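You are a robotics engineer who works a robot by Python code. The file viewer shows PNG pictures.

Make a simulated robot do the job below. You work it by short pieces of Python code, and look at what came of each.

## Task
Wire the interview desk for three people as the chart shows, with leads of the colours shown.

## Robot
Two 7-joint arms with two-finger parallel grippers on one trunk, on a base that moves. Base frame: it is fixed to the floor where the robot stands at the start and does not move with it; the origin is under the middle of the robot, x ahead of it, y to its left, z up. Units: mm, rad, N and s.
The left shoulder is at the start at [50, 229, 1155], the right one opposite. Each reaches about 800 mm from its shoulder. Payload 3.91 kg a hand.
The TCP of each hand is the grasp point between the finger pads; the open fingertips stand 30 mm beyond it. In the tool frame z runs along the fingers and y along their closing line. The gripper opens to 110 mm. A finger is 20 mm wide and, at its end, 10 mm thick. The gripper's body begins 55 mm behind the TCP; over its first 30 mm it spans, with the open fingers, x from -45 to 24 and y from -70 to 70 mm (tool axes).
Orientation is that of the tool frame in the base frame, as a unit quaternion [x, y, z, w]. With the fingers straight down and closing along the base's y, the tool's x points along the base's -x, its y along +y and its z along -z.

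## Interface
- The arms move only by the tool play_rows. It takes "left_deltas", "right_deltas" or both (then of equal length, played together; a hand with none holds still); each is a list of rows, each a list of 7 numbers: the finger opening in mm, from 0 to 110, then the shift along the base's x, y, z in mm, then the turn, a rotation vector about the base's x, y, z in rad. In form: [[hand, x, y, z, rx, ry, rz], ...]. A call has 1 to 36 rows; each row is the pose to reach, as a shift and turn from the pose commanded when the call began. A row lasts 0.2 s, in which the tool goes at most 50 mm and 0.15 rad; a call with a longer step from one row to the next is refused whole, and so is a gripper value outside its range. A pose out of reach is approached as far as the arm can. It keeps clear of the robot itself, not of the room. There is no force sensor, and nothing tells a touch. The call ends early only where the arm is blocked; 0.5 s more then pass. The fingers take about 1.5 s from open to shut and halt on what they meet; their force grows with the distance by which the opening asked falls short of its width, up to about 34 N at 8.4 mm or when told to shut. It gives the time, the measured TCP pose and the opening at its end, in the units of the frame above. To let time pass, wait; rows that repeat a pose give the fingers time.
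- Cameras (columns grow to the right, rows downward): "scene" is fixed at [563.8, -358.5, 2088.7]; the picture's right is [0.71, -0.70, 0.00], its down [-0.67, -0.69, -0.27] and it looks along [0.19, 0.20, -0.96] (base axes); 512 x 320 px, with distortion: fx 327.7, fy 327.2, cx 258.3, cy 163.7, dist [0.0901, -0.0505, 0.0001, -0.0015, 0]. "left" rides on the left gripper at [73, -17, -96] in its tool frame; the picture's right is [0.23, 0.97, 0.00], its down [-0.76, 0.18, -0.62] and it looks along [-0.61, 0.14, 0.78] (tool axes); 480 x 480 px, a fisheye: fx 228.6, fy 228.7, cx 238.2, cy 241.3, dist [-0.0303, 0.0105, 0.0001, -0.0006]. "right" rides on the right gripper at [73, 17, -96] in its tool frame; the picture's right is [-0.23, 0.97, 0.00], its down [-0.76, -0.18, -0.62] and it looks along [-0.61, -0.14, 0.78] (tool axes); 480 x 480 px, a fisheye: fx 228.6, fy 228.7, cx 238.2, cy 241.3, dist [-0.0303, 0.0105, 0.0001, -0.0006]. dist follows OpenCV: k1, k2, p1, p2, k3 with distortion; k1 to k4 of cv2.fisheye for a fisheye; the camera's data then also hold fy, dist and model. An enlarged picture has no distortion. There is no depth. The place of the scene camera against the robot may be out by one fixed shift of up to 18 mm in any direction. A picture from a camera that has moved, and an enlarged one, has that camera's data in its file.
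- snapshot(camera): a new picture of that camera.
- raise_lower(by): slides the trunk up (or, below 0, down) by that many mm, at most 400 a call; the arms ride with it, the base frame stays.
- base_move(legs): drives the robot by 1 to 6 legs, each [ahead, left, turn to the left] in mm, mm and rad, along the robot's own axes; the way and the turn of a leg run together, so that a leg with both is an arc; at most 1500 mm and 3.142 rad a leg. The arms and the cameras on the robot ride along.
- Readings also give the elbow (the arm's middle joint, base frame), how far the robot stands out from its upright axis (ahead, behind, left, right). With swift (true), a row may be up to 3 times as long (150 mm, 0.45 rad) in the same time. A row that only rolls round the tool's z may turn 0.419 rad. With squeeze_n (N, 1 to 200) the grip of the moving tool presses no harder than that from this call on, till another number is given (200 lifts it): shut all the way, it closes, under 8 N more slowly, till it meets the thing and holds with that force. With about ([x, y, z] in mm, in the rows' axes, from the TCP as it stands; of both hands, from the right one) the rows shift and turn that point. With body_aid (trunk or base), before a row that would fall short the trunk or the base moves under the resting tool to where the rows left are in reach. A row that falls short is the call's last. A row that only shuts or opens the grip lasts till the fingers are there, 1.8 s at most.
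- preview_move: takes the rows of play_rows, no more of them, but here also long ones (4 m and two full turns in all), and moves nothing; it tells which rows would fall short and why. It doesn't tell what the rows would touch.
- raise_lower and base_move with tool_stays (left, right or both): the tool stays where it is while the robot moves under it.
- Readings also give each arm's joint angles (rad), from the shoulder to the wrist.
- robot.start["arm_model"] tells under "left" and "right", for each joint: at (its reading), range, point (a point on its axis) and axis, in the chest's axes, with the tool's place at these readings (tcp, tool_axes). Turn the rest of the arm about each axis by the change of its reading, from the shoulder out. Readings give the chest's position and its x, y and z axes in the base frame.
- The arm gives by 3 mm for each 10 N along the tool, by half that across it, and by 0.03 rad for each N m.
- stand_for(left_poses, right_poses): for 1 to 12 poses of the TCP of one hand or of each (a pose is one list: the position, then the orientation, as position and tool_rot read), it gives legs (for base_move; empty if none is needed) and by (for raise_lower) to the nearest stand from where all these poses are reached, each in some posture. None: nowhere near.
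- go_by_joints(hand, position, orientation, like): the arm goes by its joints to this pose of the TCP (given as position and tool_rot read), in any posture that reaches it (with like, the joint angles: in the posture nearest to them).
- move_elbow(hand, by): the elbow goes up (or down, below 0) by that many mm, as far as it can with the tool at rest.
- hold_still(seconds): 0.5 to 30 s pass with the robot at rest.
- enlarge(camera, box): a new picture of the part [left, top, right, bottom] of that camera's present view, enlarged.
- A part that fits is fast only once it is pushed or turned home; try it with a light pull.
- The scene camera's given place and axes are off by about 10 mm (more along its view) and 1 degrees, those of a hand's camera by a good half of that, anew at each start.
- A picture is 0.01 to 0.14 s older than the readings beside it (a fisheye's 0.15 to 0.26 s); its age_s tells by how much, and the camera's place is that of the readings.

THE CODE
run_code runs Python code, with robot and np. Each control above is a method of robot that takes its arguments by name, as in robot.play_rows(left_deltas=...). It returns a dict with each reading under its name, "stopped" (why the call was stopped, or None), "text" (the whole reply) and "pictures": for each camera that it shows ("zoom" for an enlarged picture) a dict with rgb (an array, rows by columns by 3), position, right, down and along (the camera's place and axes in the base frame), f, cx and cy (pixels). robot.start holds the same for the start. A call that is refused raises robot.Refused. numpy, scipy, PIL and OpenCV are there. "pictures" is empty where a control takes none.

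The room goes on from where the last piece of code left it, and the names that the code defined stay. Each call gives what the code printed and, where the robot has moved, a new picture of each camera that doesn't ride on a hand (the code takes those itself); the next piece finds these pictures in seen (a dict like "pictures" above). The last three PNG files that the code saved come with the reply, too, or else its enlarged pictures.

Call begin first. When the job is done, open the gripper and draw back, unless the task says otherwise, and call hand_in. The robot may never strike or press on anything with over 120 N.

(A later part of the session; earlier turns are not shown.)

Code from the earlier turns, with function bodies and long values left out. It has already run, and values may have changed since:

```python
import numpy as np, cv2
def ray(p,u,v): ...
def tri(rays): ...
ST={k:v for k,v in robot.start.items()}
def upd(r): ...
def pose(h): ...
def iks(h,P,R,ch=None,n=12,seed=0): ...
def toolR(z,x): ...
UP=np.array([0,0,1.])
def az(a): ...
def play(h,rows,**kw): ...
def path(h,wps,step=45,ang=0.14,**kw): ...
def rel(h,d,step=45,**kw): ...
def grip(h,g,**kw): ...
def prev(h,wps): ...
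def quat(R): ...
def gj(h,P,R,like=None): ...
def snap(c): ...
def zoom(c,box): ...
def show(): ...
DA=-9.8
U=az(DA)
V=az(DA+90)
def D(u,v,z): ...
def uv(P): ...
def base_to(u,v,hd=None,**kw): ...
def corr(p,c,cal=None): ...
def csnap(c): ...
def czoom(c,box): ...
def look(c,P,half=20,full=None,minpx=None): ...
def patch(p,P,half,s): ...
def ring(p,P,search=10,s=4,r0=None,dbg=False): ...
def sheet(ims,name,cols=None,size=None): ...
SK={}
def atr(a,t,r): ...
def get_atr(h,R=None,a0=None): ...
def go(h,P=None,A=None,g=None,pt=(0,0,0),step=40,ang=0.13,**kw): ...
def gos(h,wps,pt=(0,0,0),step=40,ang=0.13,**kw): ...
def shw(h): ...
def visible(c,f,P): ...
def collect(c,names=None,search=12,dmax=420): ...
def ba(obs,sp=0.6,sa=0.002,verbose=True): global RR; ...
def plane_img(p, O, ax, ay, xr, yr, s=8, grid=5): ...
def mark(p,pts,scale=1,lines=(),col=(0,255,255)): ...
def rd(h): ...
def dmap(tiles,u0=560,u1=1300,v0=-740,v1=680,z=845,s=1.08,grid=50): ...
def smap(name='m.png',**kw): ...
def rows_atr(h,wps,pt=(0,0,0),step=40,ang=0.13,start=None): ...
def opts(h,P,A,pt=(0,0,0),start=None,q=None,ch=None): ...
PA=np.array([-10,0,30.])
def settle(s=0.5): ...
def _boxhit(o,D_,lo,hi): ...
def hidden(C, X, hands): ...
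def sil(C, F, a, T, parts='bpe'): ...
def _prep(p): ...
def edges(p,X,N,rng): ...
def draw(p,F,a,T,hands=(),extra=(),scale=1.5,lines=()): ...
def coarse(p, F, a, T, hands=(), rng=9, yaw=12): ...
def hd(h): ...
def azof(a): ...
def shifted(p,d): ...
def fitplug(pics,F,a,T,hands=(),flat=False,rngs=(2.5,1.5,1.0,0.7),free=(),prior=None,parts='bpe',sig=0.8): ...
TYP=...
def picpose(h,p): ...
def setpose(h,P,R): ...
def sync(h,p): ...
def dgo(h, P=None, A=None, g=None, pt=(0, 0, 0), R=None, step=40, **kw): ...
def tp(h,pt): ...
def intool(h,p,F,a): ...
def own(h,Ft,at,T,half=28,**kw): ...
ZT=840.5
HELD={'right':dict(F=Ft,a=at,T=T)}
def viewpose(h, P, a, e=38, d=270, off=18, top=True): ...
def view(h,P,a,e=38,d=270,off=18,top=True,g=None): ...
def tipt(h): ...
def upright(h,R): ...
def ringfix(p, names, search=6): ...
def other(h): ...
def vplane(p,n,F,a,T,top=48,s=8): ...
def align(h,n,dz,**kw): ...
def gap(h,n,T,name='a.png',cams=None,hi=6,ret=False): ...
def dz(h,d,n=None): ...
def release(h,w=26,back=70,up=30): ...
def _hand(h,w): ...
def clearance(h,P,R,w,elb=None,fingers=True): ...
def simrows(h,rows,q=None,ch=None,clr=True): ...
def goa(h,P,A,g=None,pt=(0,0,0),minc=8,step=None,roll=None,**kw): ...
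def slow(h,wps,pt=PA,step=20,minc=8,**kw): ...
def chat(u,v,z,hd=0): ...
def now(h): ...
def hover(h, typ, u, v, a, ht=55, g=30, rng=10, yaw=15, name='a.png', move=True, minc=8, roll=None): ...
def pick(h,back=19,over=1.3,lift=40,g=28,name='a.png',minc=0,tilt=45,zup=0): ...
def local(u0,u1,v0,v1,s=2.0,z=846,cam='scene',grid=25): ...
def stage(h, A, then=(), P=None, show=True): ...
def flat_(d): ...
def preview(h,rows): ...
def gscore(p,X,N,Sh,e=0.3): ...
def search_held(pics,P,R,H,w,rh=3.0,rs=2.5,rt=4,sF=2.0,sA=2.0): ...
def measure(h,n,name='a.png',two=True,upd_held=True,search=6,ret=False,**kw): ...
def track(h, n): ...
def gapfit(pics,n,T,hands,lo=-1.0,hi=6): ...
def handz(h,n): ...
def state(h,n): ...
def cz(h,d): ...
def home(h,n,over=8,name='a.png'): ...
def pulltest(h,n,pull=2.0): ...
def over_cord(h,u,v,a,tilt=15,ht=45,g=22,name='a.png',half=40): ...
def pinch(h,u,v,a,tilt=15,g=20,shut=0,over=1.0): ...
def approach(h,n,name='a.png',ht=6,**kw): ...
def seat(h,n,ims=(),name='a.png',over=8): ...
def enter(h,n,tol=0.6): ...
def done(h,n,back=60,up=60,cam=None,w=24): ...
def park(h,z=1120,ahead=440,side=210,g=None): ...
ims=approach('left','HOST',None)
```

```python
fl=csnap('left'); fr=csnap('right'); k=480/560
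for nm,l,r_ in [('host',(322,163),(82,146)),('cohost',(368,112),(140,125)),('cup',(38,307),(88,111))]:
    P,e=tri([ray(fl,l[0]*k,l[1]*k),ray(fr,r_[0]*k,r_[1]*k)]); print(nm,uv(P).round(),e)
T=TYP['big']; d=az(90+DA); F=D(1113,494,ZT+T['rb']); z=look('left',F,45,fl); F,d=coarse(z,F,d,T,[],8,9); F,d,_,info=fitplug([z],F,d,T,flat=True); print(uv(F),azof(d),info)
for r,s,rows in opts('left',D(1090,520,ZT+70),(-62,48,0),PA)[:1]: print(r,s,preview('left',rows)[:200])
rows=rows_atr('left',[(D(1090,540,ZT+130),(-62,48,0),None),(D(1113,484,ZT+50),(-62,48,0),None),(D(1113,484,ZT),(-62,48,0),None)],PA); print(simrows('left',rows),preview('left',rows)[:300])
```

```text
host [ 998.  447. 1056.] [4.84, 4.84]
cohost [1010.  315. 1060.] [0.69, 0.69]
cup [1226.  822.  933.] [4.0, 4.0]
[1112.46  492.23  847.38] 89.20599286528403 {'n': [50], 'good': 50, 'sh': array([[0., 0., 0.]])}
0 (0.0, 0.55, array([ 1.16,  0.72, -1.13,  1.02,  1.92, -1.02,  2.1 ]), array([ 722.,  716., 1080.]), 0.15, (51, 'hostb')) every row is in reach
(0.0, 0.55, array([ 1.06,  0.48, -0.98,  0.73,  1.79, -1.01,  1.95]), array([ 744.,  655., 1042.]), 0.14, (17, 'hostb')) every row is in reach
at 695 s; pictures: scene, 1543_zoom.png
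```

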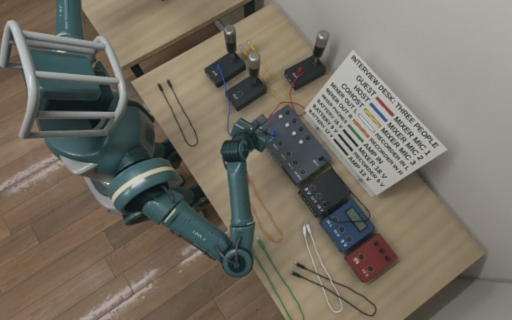

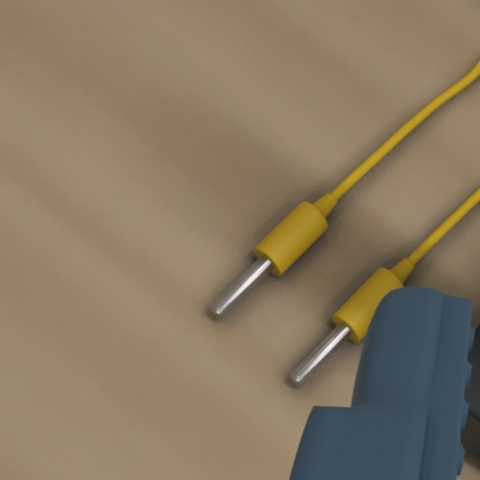

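```python
slow('left',[((1085,555,ZT+170),(-68,48,0)),((1112,480,ZT+45),(-68,48,0))],step=15); grip('left',32); settle(); shw('left'); print(now('left'))
P1=tp('left',PA); z=look('left',F,40); sync('left',z); H=[hd('left')]
F,d=coarse(z,F,d,T,H,5,6); F,d,_,info=fitplug([z],F,d,T,H,flat=True); print(uv(F),azof(d),info,uv(P1),uv(tp('left',PA)))
sheet([draw(z,F,d,T,H,scale=1),snap('left'),look('right',D(1030,500,950),130)],'a.png')
```

```text
left uvz [1106.7  495.6  912.8] atr [-67.9  48.2   0. ] g 31.5 q [1.218, 0.506, -1.216, 0.705, 2.035, -1.077, 1.876] elb [ 759.  661. 1080.]
[(39, 'host'), (50, 'hostb'), (78, 'desk')]
[1112.12  492.94  847.39] 88.75028894463179 {'n': [61], 'good': 52, 'sh': array([[0., 0., 0.]])} [1112.6   481.07  885.34] [1111.89  479.87  886.53]
at 701 s; pictures: scene, a.png
```

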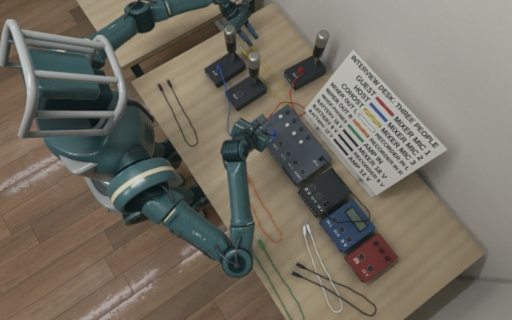

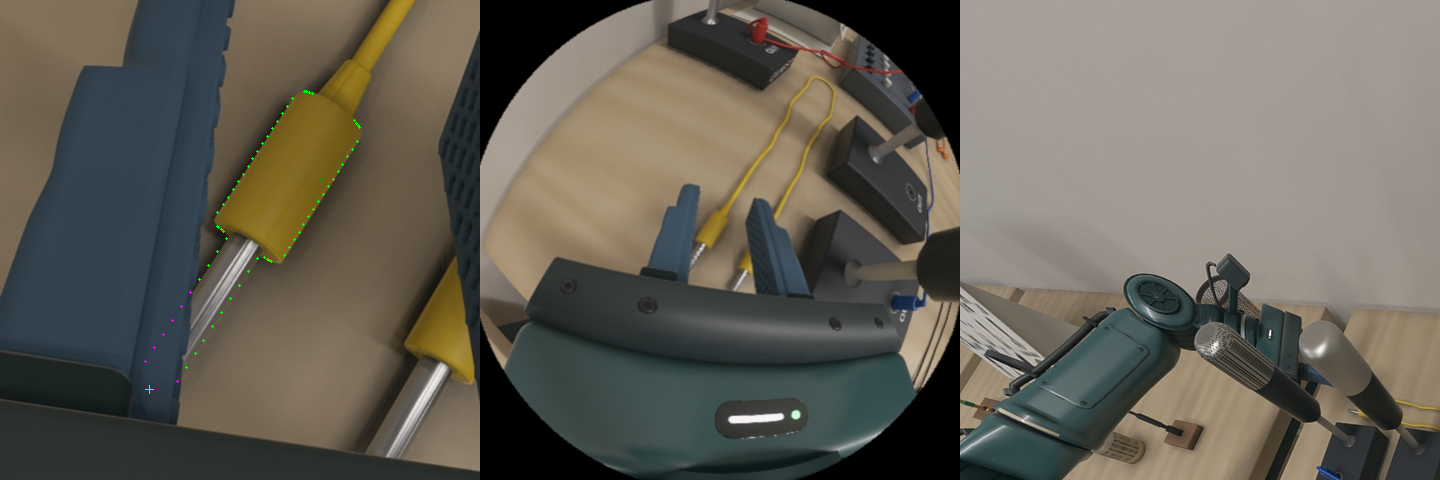

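```python
c=F-flat_(d)*14; c[2]=ZT+10
dgo('left',c,(-70,48,0),pt=PA,step=10); dz('left',-9.5,4); print(grip('left',0)); dz('left',50,8); HELD['left']=dict(F=np.zeros(3),a=np.array([1.,0,0]),T=T)
settle(); ims=[snap('left')]; print(ST['left_grip_width'])
slow('left',[((1110,540,1000),(-68,50,0)),((1110,540,1150),(-60,60,0))],step=12); settle(); ims.append(snap('left')); shw('left')
ims.append(local(950,1300,150,620,1.0,grid=50)); sheet(ims,'a.png')
```

```text
12.1
12.1
left uvz [1098.6  560.3 1172.8] atr [-60.1  60.    0.1] g 12.1 q [1.55, 0.749, -1.114, 0.932, 2.087, -1.229, 2.234] elb [ 734.  722. 1174.]
at 712 s; pictures: scene, a.png
```

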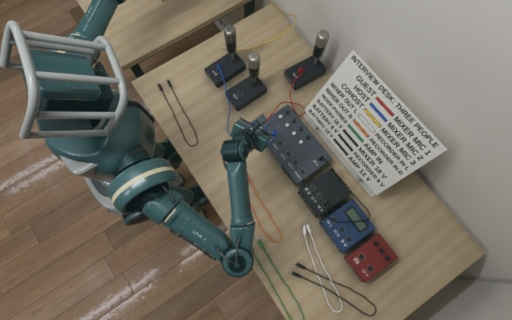

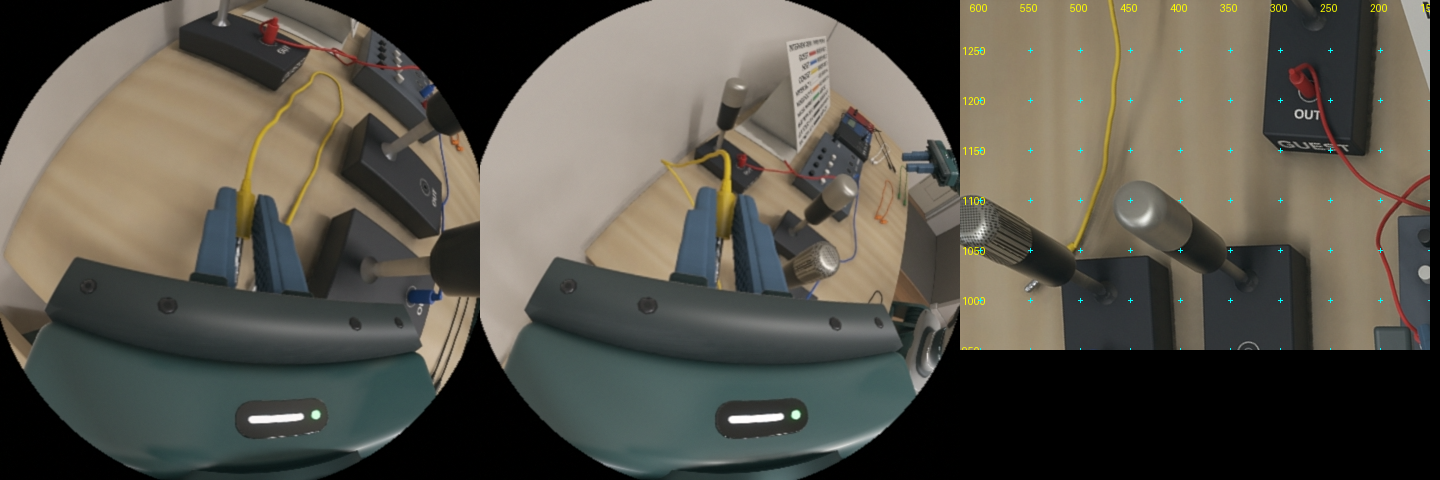

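```python
rel('right',[0,0,-20]); upd(robot.raise_lower(by=85)); shw('left')
slow('left',[((1040,590,1380),(-45,75,0))],step=10); settle(1)
slow('left',[((1020,600,1480),(-40,85,0))],step=6); settle(1.5); shw('left')
sheet([snap('left'),look('right',D(1030,570,950),170)],'a.png')
```

```text
left uvz [1099.6  560.5 1256.4] atr [-60.1  59.8   0.2] g 12.1 q [1.545, 0.75, -1.114, 0.935, 2.089, -1.225, 2.232] elb [ 732.  723. 1256.]
left uvz [ 999.1  617.3 1492.2] atr [-40.   84.7  -0. ] g 12.1 q [1.798, 1.094, -1.004, 1.41, 1.99, -0.918, 2.838] elb [ 647.  796. 1298.]
at 727 s; pictures: scene, a.png
```

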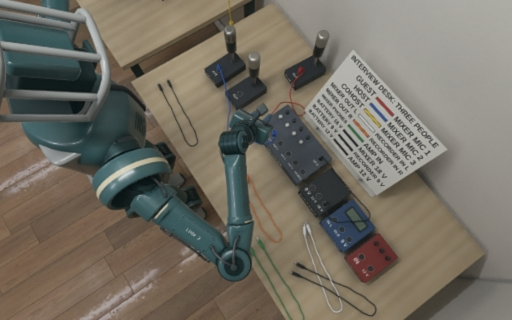

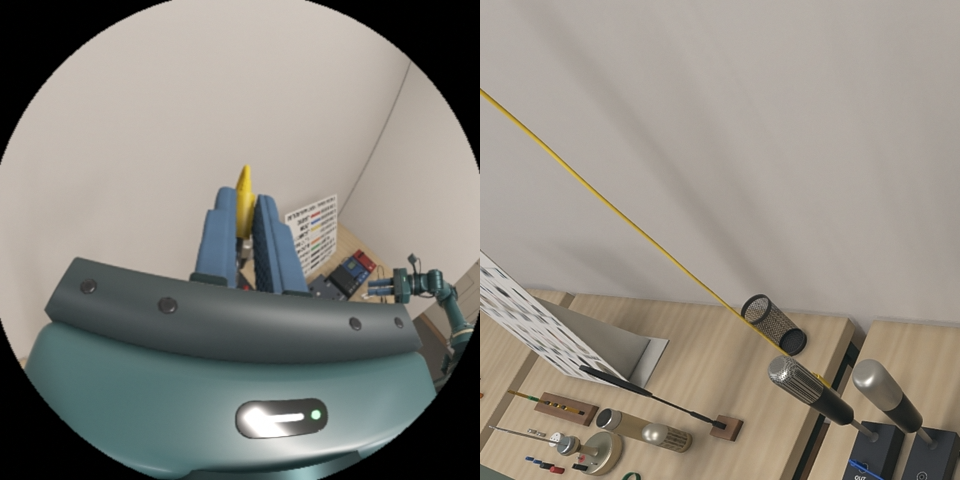

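```python
slow('left',[((880,590,1485),(-50,85,0))],step=8)
base_to(365,300); settle(1); shw('left')
goa('right',D(790,60,1060),(70,75,0))
slow('left',[((795,520,1480),(-60,85,0))],step=6); settle(2)
ims=[look('right',D(800,500,900),110)]
slow('left',[((795,520,1440),(-60,85,0))],step=6); settle(1); ims.append(look('right',D(800,500,900),110))
sheet(ims,'a.png')
```

```text
base at [ 365.21  299.13 1256.8 ] [408.7, 234.1, -0.184]
left uvz [ 787.7  611.3 1495.6] atr [-49.9  85.2  -0.1] g 12.1 q [1.745, 1.396, -0.855, 1.745, 2.276, -1.0, 2.852] elb [ 487.  830. 1282.]
at 744 s; pictures: scene, a.png
```

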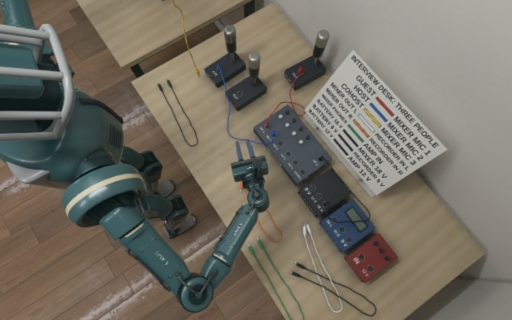

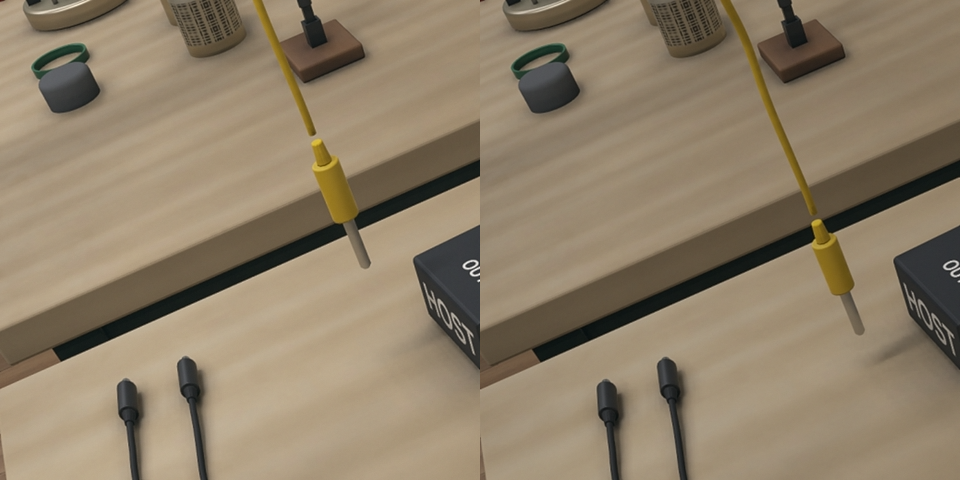

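```python
goa('right',D(820,-130,1100),(60,70,0))
slow('left',[((750,500,1440),(-65,85,0))],step=4); settle(1)
slow('left',[((750,495,1410),(-65,85,0)),((760,420,1375),(-70,82,0)),((780,250,1200),(-75,65,0)),((760,130,1030),(-85,50,0))],step=9); settle(); shw('left')
im=look('right',D(770,300,860),230)
slow('left',[((690,130,900),(-90,46,0))],step=9); settle(); shw('left')
sheet([im,snap('left'),look('right',D(770,300,860),230)],'a.png')
```

```text
left uvz [ 756.3  145.1 1057.2] atr [-85.2  49.7  -0. ] g 12.1 q [1.977, 0.04, -2.26, 1.791, 2.211, -0.002, 2.85] elb [ 707.  523. 1368.]
left uvz [690.1 143.2 927.7] atr [-90.2  46.   -0.2] g 12.1 q [1.773, -0.183, -2.471, 1.766, 2.484, 0.248, 2.496] elb [ 717.  457. 1301.]
at 773 s; pictures: scene, a.png
```

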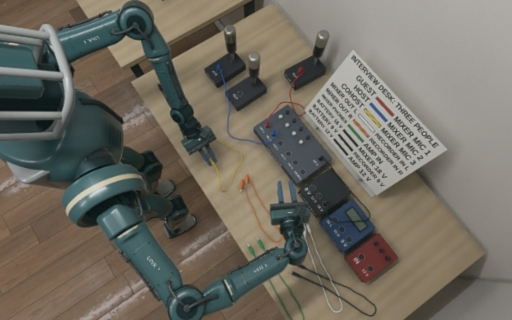

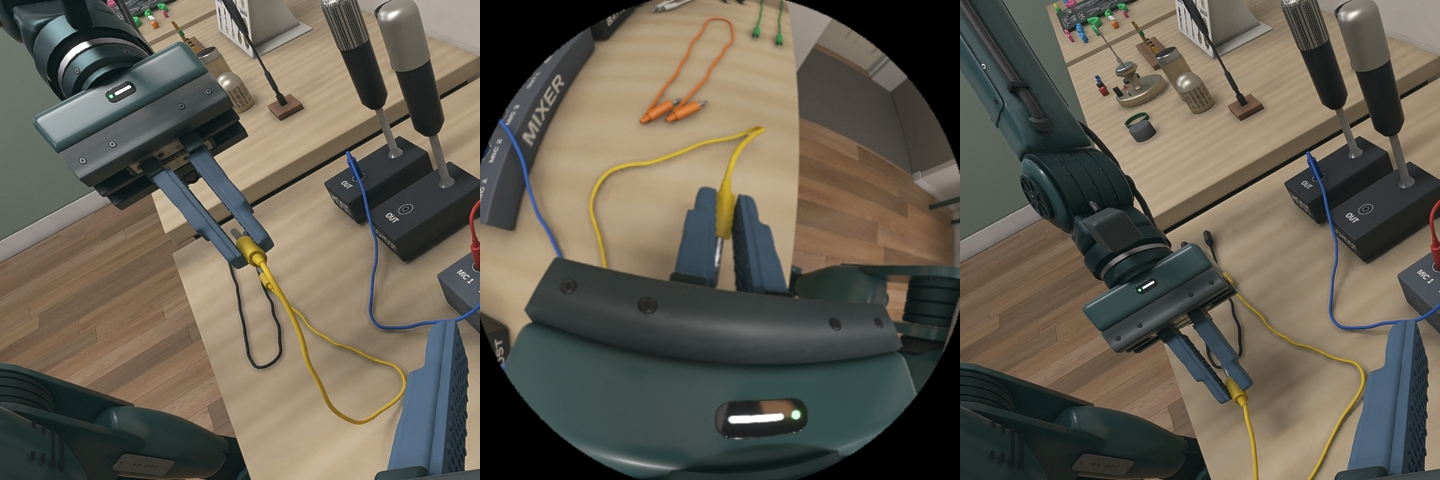

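```python
slow('left',[((700,150,ZT+12),(-90,47,0))],step=8,minc=0); dz('left',-10.5,4); grip('left',26); HELD.pop('left'); dz('left',70,6)
goa('left',D(760,560,1100),(-40,55,0)); settle()
local(600,1000,-100,620,1.5,grid=50).save('a.png')
```

```text
Traceback (most recent call last):
  File "code112", line 3, in <module>
    goa('left',D(760,560,1100),(-40,55,0)); settle()
    ~~~^^^^^^^^^^^^^^^^^^^^^^^^^^^^^^^^^^^
RuntimeError: no way: [(0, (43.8, 0.03, array([ 1.94,  1.01, -2.53,  2.34,  2.83,  0.27,  1.73]), array([ 591.,  782., 1304.]), 0.19, (122, 'desk'))), (360, (40.5, 0.03, array([ 1.94,  0.98, -2.54,  2.34,  2.83,  0.27, -2.17]), array([ 597.,  777., 1307.]), 0.19, (101, 'desk'))), (-360, (51.1, 0.03, array([ 1.63,  0.45, -2.32,  2.08,  2.82,  0.27,  2.97]), array([ 706.,  645., 1259.]), 0.12, (101, 'desk')))]
at 778 s; pictures: scene
```

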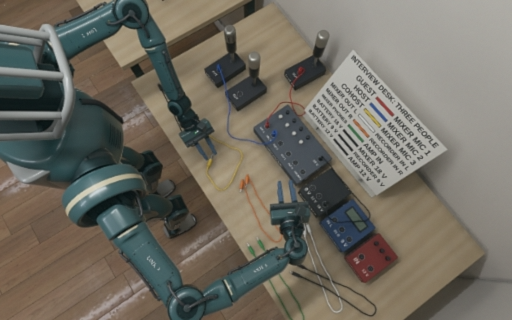

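```python
goa('left',D(760,350,1130),(-80,55,0)); shw('left')
stage('left',(-30,50,0),P=D(780,500,1140))
settle(); local(600,1000,-100,620,1.5,grid=50).save('a.png')
```

```text
left uvz [ 762.5  351.7 1128. ] atr [-79.9  55.2   0.2] g 26.1 q [2.065, 0.885, -2.227, 2.175, 2.342, -0.291, 2.379] elb [ 612.  753. 1344.]
[(0.05, [1.5, 1.4, -1.4, 2.5, 1.0, -0.9, -2.4], 999), (0.05, [1.2, 1.4, -1.1, 2.5, -2.1, 0.9, 0.7], 999)]
left uvz [ 780.3  499.6 1139.1] atr [-29.6  50.    0.2] g 26.1 q [1.559, 1.388, -1.492, 2.466, 1.065, -0.911, -2.382] elb [ 496.  826. 1248.]
at 787 s; pictures: scene, a.png
```

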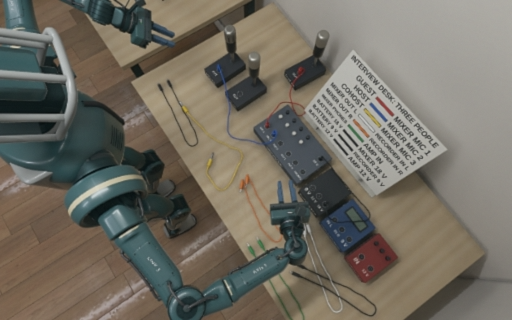

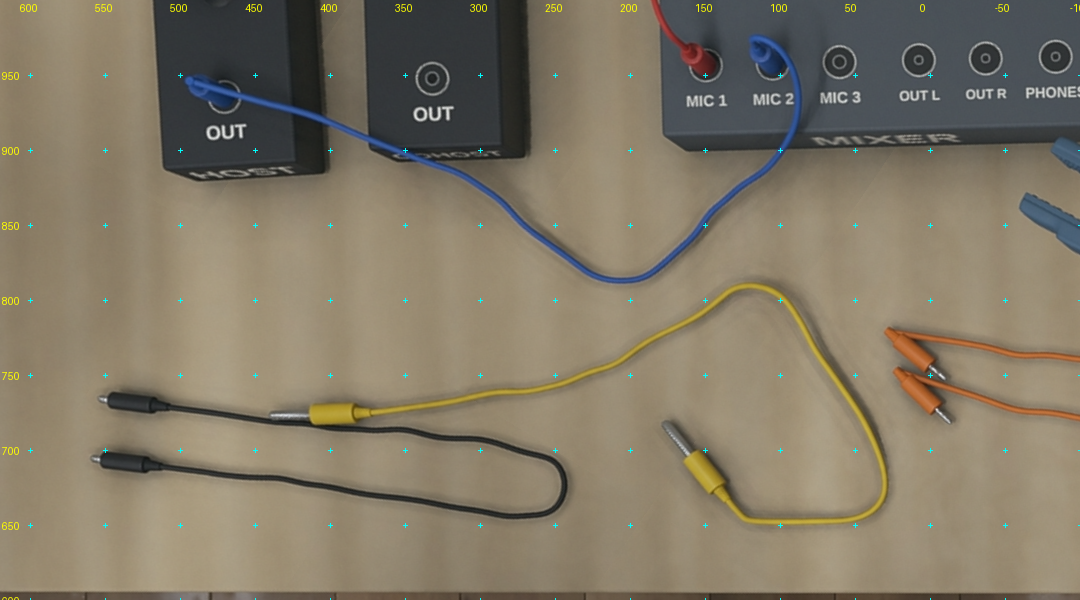

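```python
base_to(320,240)
c=D(682,148,ZT+55); o=opts('right',c,(40,45,0),PA)[0]; print(o[0],o[1])
for r2,s2,rows2 in opts('right',SK['MIC3']+UP*110,(5,45,180),PA,start=o[2][-1][:2],q=o[1][2])[:2]: print('   ',r2,s2)
hover('right','big',686,151,40,name='b.png'); shw('right')
pick('right'); shw('right')
```

```text
base at [ 319.3   240.05 1247.8 ] [353.6, 184.3, -0.188]
0 (0.0, 0.1, array([-0.03,  0.63, -0.61,  2.32, -2.77,  1.08,  0.18]), array([ 371., -164.,  991.]), 0.74, (93, 'desk'))
    -180 (0.0, 0.1, array([ 1.38,  0.76, -1.63,  1.7 , -2.45,  0.96, -2.  ]), array([ 596., -192., 1201.]), 0.12, (72, 'mixer'))
    180 (56.2, 0.03, array([ 0.48,  0.14, -0.09,  1.71, -2.83,  1.39,  2.97]), array([526., -32., 985.]), 0.15, (73, 'mixer'))
plug F [696.8 160.  847.4] az 39.0 [67] 59
right uvz [673.5 141.5 920.6] atr [40.4 45.1  0.4] g 30.4 q [0.058, 0.716, -0.721, 2.309, -2.78, 1.033, 0.3] elb [ 390. -184. 1006.]
low F [694.7 160.  847.4] az 39.1 [67] 58 z est [854.3 854.7 854.3]
width 12.4 12.4
in hand [10.7 -0.3 41.3] [ 0.   2.6 -0.3  0.   0. ] 58
right uvz [668.4 135.3 909.4] atr [38.9 45.2 -0.2] g 12.4 q [-0.044, 0.672, -0.651, 2.3, -2.819, 1.016, 0.241] elb [ 366. -173.  998.]
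at 797 s; pictures: scene, b.png, a.png
```

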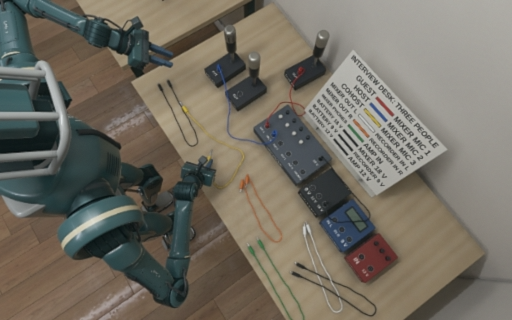

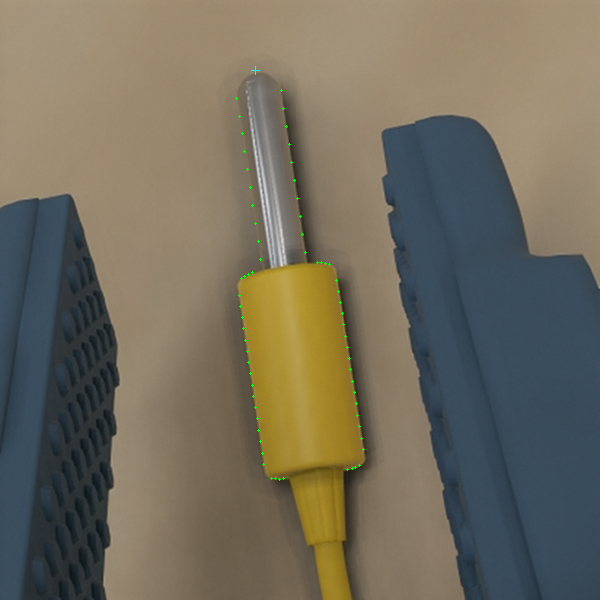

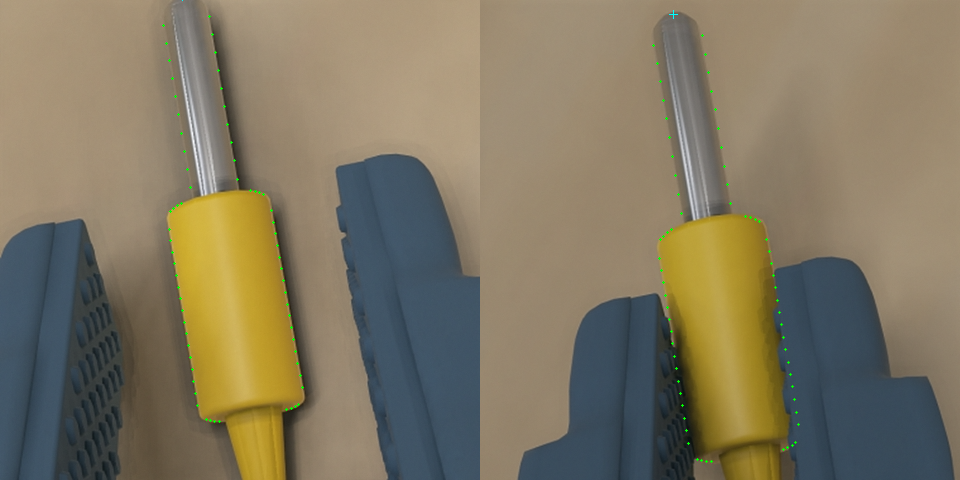

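```python
goa('right',D(800,70,1010),(30,45,0),pt=PA,step=25)
goa('right',SK['MIC3']+UP*150-U*40,(5,45,180),pt=PA,step=25)
goa('right',SK['MIC3']+UP*35,(5,45,180),pt=tipt('right'),step=15); shw('right')
view('left',SK['MIC3']+UP*15,-60,e=45,d=300); settle(); print(now('left'))
ims=approach('right','MIC3',None); sheet(ims+[snap('left')],'a.png')
```

```text
right uvz [926.8  46.9 988.6] atr [  4.8  45.  179.9] g 12.4 q [1.086, 0.707, -1.29, 1.644, -2.559, 1.033, -2.171] elb [ 583. -180. 1137.]
[(102, 'mixer'), (110, 'cohost'), (116, 'cohostb')]
MIC3 tip [ 2.13  1.04 11.36] lean [1.1 0.7] Ft [10.3 -0.2 41.9] h,s,y,th,ph [-0.4  0.2 -0.4 -1.   0.5] 116 [(array([-0.1, -0.5, -0.2]), [('MIC3', 90, 0.01)]), (array([ 0.5,  1.4, -1.5]), [('MIC3', 67, 0.04)])]
at 811 s; pictures: scene, a.png
```

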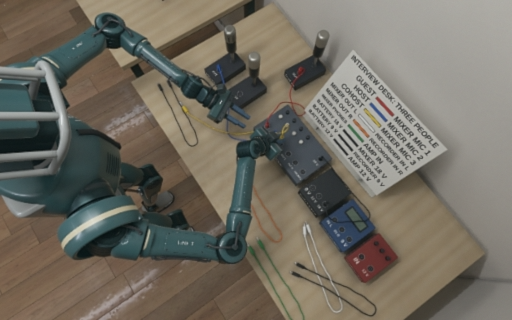

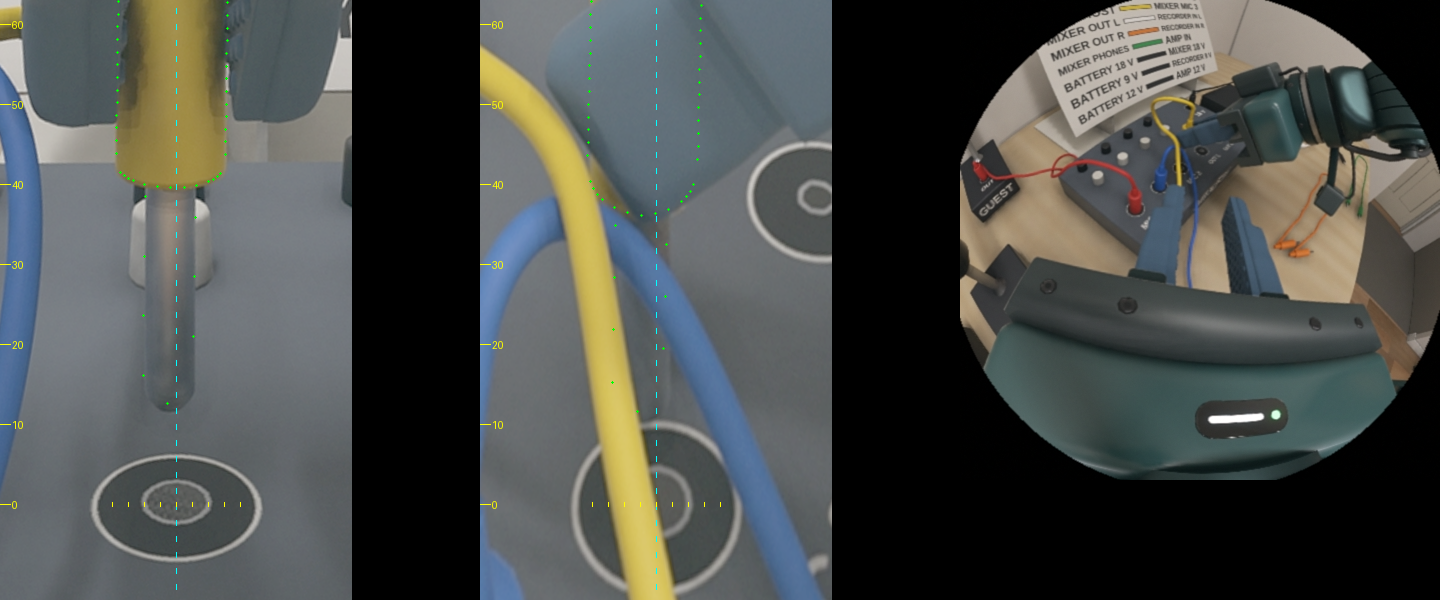

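```python
HELD['right'].update(F=np.array([10.65,-0.2,41.6]),a=np.array([.7071,0,.7071]))
ok=seat('right','MIC3',name='b.png')
if ok:
    im=done('right','MIC3'); goa('left',D(780,540,1130),(-35,55,0)); goa('right',D(800,-30,1090),(15,50,180)); settle()
    local(600,1050,-100,600,1.4,grid=50).save('a.png')
```

```text
MIC3 tip [-0.51  0.28  2.53] lean [-0.2 -0.2] Ft [10.6  0.  41.6] h,s,y,th,ph [0. 0. 0. 0. 0.] 60 [(array([-1.3, -0.8,  0.5]), [('MIC3', 80, 0.02)])]
MIC3 tip [-0.07 -0.09 -4.98] lean [-0.1 -0.2] Ft [10.6 -0.1 41.5] h,s,y,th,ph [ 0.  -0.1 -0.1  0.   0. ] 64 [(array([ 0.6, -0.1,  0.4]), [('MIC3', 81, 0.02)])]
entered -5.0
MIC3 cmd -5.0 hand 2.6 gap 2.65
MIC3 cmd -8.0 hand -0.4 gap -0.25
MIC3 cmd 1.6 hand -0.2 gap -0.2
pull ok True
MIC3 after release (-0.05, [-0.05]) [-1.2 -1.2 -0.8]
at 839 s; pictures: scene, b.png, a.png
```

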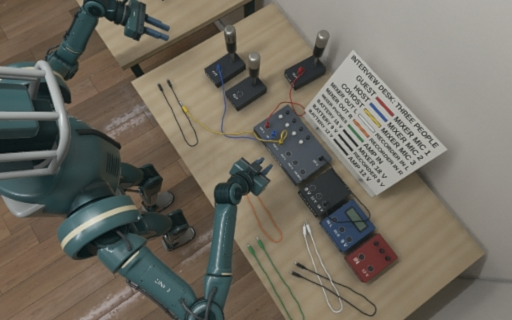

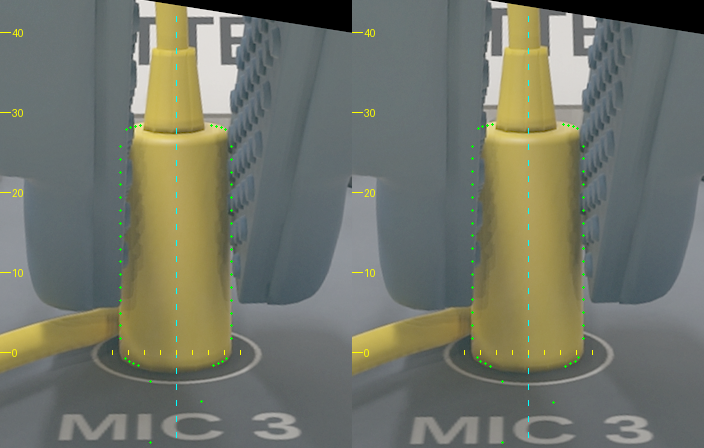

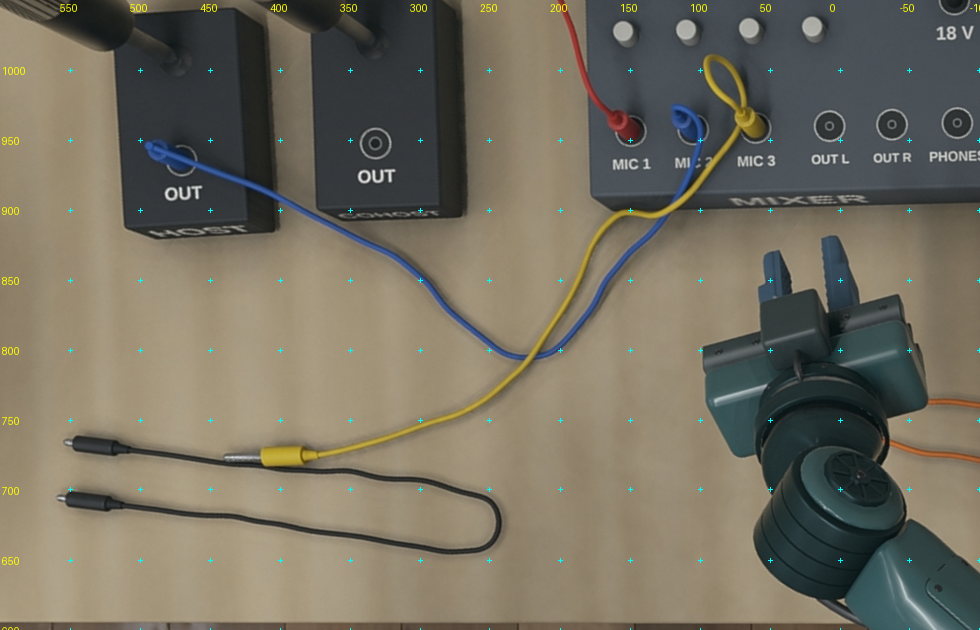

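```python
over_cord('right',738,322,105,g=18); shw('right')
```

```text
right uvz [736.4 322.5 915.1] atr [104.2  15.   -0.5] g 17.9 q [1.016, 0.089, -1.337, 1.424, -2.0, 1.426, -0.602] elb [ 631.   -0. 1090.]
at 844 s; pictures: scene, a.png
```

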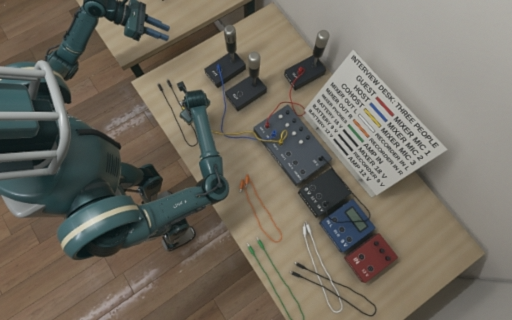

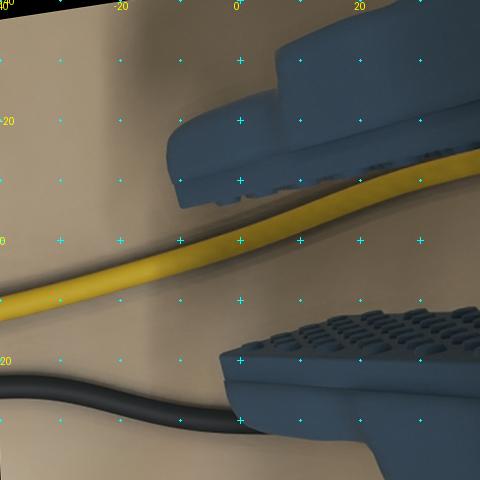

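```python
pinch('right',738,322,106,g=16,shut=1)
dgo('right',D(765,305,ZT+8),(92,15,0),pt=PA,step=5); dz('right',-6); grip('right',18); dz('right',70,5); settle()
im=plane_img(look('right',D(760,380,ZT+5),70),D(760,380,ZT+6),-V,-U,(-70,70),(-60,60),4,10); im.save('a.png')
```

```text
pinch 2.4 2.2
at 853 s; pictures: scene, a.png
```

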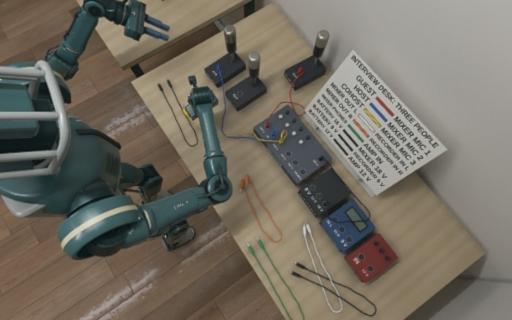

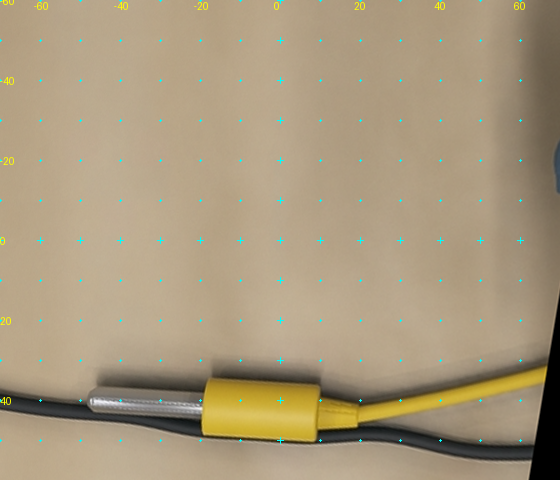

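```python
T=TYP['big']; d=az(88+DA); F=D(718,399,ZT+T['rb'])
goa('right',D(718,378,ZT+40),(88,15,0),g=28,pt=PA); settle(); P1=tp('right',PA)
z=look('right',F,40); sync('right',z); H=[hd('right')]; F,d=coarse(z,F,d,T,H,6,6); F,d,_,info=fitplug([z],F,d,T,H,flat=True); print(uv(F),azof(d),info,P1[2],tp('right',PA)[2])
P,R=pose('right'); setpose('right',P+UP*(P1[2]-tp('right',PA)[2])/2,R)
c=F-flat_(d)*20; c[2]=ZT+4.0
dgo('right',c,(azof(d),12,0),pt=PA,step=8); print(grip('right',9)); im1=look('right',F,35)
dgo('right',c+U*48+UP*0.5,(92,12,0),pt=PA,step=5); print(ST['right_grip_width']); grip('right',26); dz('right',60,5); settle()
im=plane_img(look('right',D(750,380,ZT+5),70),D(750,380,ZT+6),-V,-U,(-70,70),(-60,60),4,10); sheet([im1,im],'a.png')
```

```text
[719.09 397.61 847.39] 86.56457990988066 {'n': [68], 'good': 64, 'sh': array([[0., 0., 0.]])} 877.5274285531334 877.2070042692708
13.1
13.1
at 861 s; pictures: scene, a.png
```

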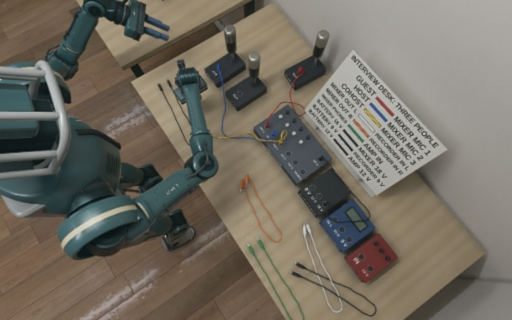

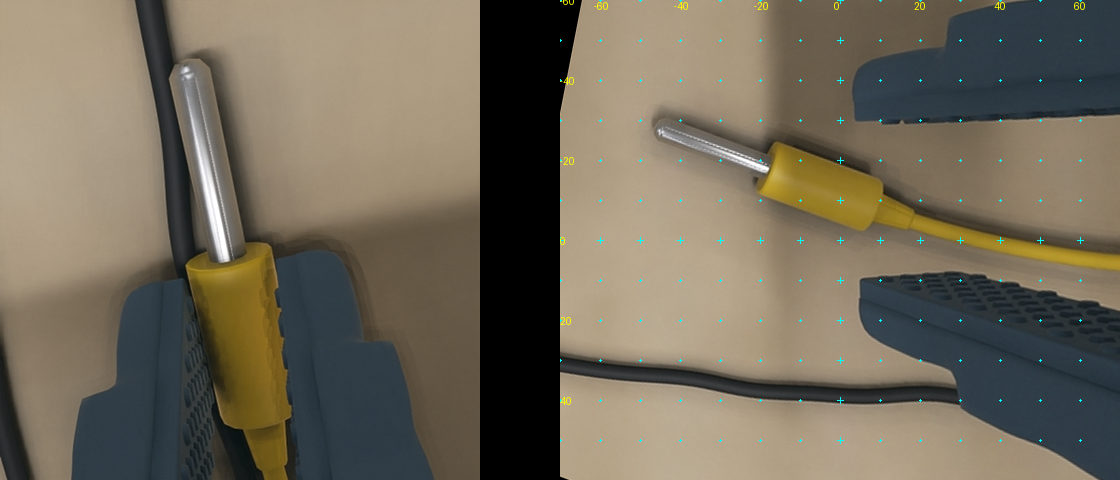

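```python
hover('right','big',764,385,70,name=None); pick('right',name='b.png'); shw('right')
goa('right',D(790,340,990),(50,45,0),pt=PA,step=25)
goa('right',D(830,310,1010),(15,45,180),pt=PA,step=25); shw('right')
goa('right',SK['COHOST']+UP*35,(12,45,180),pt=tipt('right'),step=15); shw('right'); print(now('right'))
view('left',SK['COHOST']+UP*15,-62,e=42,d=320); settle(); print(now('left'))
ims=approach('right','COHOST',None); sheet(ims+[snap('left')],'a.png')
```

```text
plug F [769.1 399.1 847.4] az 69.9 [66] 58
low F [768.9 399.1 847.4] az 70.0 [68] 58 z est [854.  853.8 853.3]
width 12.6 12.6
in hand [ 9.3  0.1 39.8] [0.  0.6 0.1 0.  0. ] 59
right uvz [760.6 366.8 908. ] atr [70.4 45.1  0.2] g 12.6 q [0.742, 0.173, -1.201, 1.545, -2.323, 0.894, -0.096] elb [ 579.  -28. 1024.]
right uvz [ 803.8  302.2 1024.8] atr [ 15.   44.8 179.6] g 12.3 q [1.592, 0.145, -1.873, 1.805, -2.447, 1.236, -1.492] elb [ 676.  -17. 1246.]
right uvz [917.3 309.9 982.4] atr [ 12.   45.2 180.1] g 12.3 q [1.482, 0.01, -1.897, 1.253, -2.395, 0.953, -1.7] elb [ 677.   24. 1213.]
[(39, 'cohost'), (77, 'cohostb'), (103, 'hostb')]
[(92, 'host'), (107, 'hostb'), (124, 'desk')]
COHOST tip [ 0.38 -0.18 11.75] lean [-0.5  0.5] Ft [ 9.   0.1 40.7] h,s,y,th,ph [-1.   0.4 -0.1  0.5  0.5] 107 [(array([ 0.6, -0.4, -0.4]), [('COHOST', 90, 0.01)]), (array([ 1.7,  1.7, -0.6]), [('COHOST', 90, 0.01)])]
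at 881 s; pictures: scene, b.png, a.png
```

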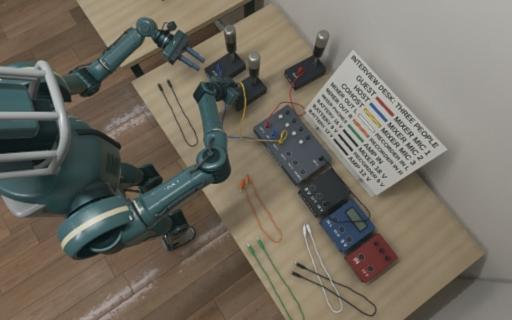

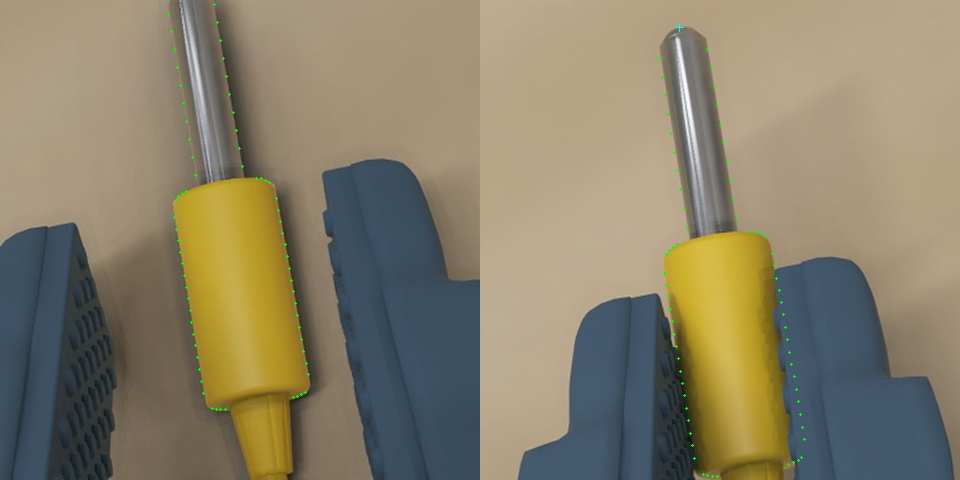

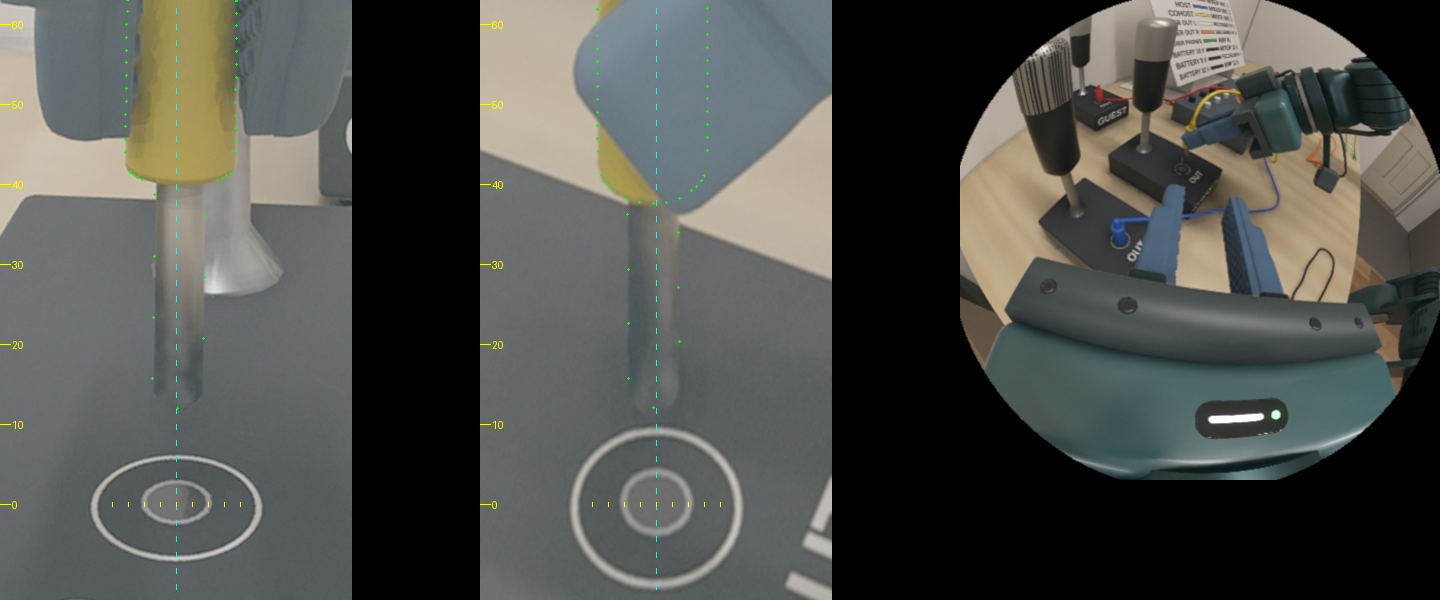

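```python
ok=seat('right','COHOST',name='b.png')
if ok:
    im=done('right','COHOST',back=70,up=0); sheet([snap('left'),snap('right')],'a.png')
```

```text
COHOST tip [-0.45  0.59  2.77] lean [-0.  -0.3] Ft [ 9.   0.1 40.7] h,s,y,th,ph [0.  0.1 0.1 0.  0. ] 54 [(array([ 1.3,  1.2, -0.8]), [('COHOST', 81, 0.02)])]
COHOST tip [-1.21  1.14  1.82] lean [-0.1 -0.3] Ft [ 8.9  0.2 40.5] h,s,y,th,ph [ 0.  -0.1  0.2  0.   0. ] 54 [(array([ 0.2,  0.1, -1.1]), [('COHOST', 81, 0.02)])]
COHOST tip [-0.07  0.72  1.51] lean [ 0.  -0.2] Ft [ 9.   0.2 40.7] h,s,y,th,ph [0.  0.  0.2 0.  0. ] 53 [(array([ 0.6,  0.4, -1.8]), [('COHOST', 81, 0.02)])]
COHOST tip [-0.23  0.65  1.62] lean [ 0.  -0.2] Ft [ 9.   0.2 40.7] h,s,y,th,ph [0.  0.  0.2 0.  0. ] 53 [(array([ 0.4,  0.5, -1.7]), [('COHOST', 81, 0.02)])]
COHOST tip [-0.07 -0.46 -4.98] lean [ 0.  -0.8] Ft [ 8.8  0.1 40.5] h,s,y,th,ph [ 0.  -0.2  0.1  0.   0. ] 57 [(array([ 0. ,  2. , -0.9]), [('COHOST', 80, 0.01)])]
entered -5.0
COHOST cmd -5.0 hand 0.8 gap 1.15
COHOST cmd -8.0 hand -0.4 gap -0.1
COHOST cmd 1.6 hand -0.4 gap -0.1
pull ok True
COHOST after release (-0.25, [-0.25]) [ 0.7  0.2 -1.4]
at 898 s; pictures: scene, b.png, a.png
```

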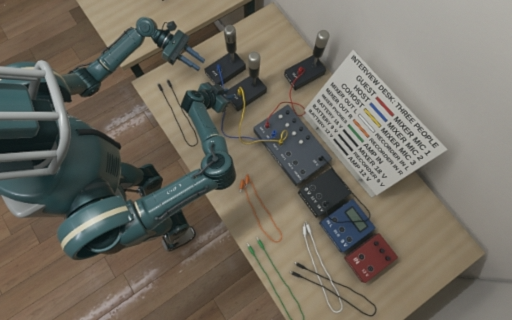

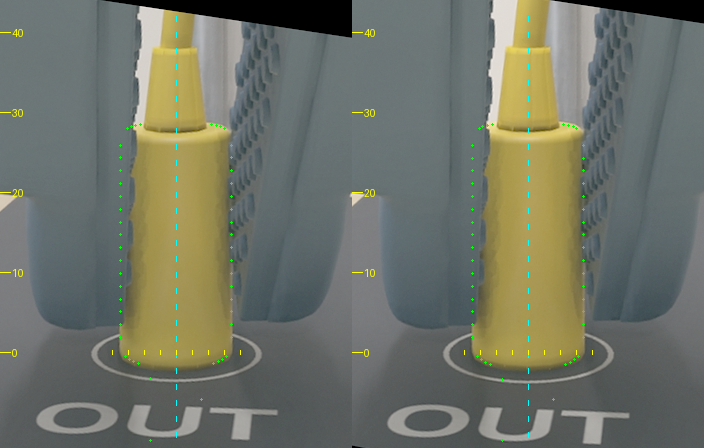

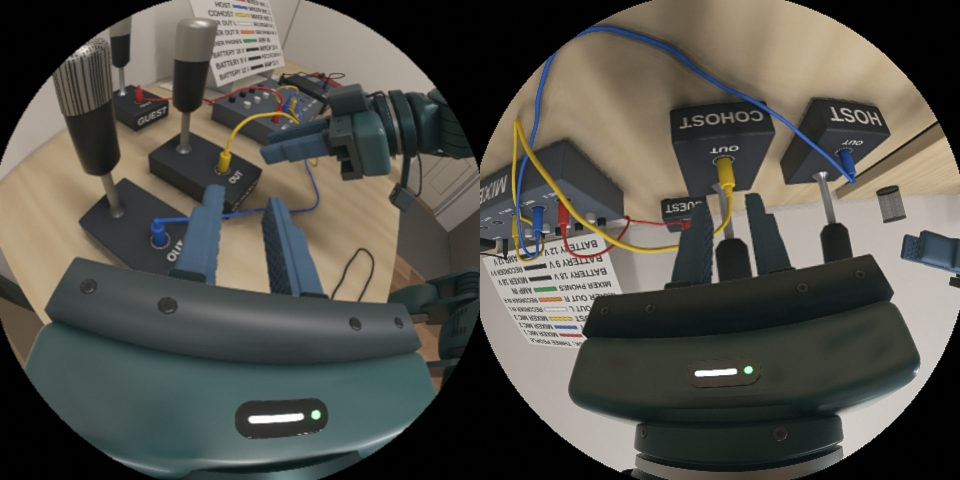

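```python
goa('right',D(790,250,1080),(20,45,180)); goa('left',D(850,640,1180),(-25,55,0))
base_to(325,330); print(now('left'),now('right'))
hover('right','dc',732,532,85,name='b.png'); shw('right'); pick('right'); shw('right')
```

```text
base at [ 324.    333.31 1247.9 ] [377.0, 272.9, -0.193]
[(262, 'desk'), (275, 'host'), (345, 'hostb')] [(156, 'cohost'), (176, 'host'), (190, 'cohostb')]
plug F [731.9 546.2 846.3] az 82.7 [64] 36
right uvz [730.3 511.9 922.5] atr [84.9 44.7 -0.2] g 30.4 q [0.866, 0.059, -1.316, 1.443, -2.08, 0.887, -0.309] elb [ 608.  102. 1050.]
low F [732.  545.9 846.3] az 82.9 [64] 36 z est [853.6 854.6 853.1]
width 10.4 10.4
in hand [ 8.8 -0.1 40.8] [ 0.   0.9 -0.1  0.   0. ] 59
right uvz [727.  512.6 909. ] atr [82.5 44.9 -0.2] g 10.4 q [0.831, 0.061, -1.33, 1.447, -2.147, 0.857, -0.257] elb [ 601.   97. 1043.]
at 914 s; pictures: scene, b.png, a.png
```

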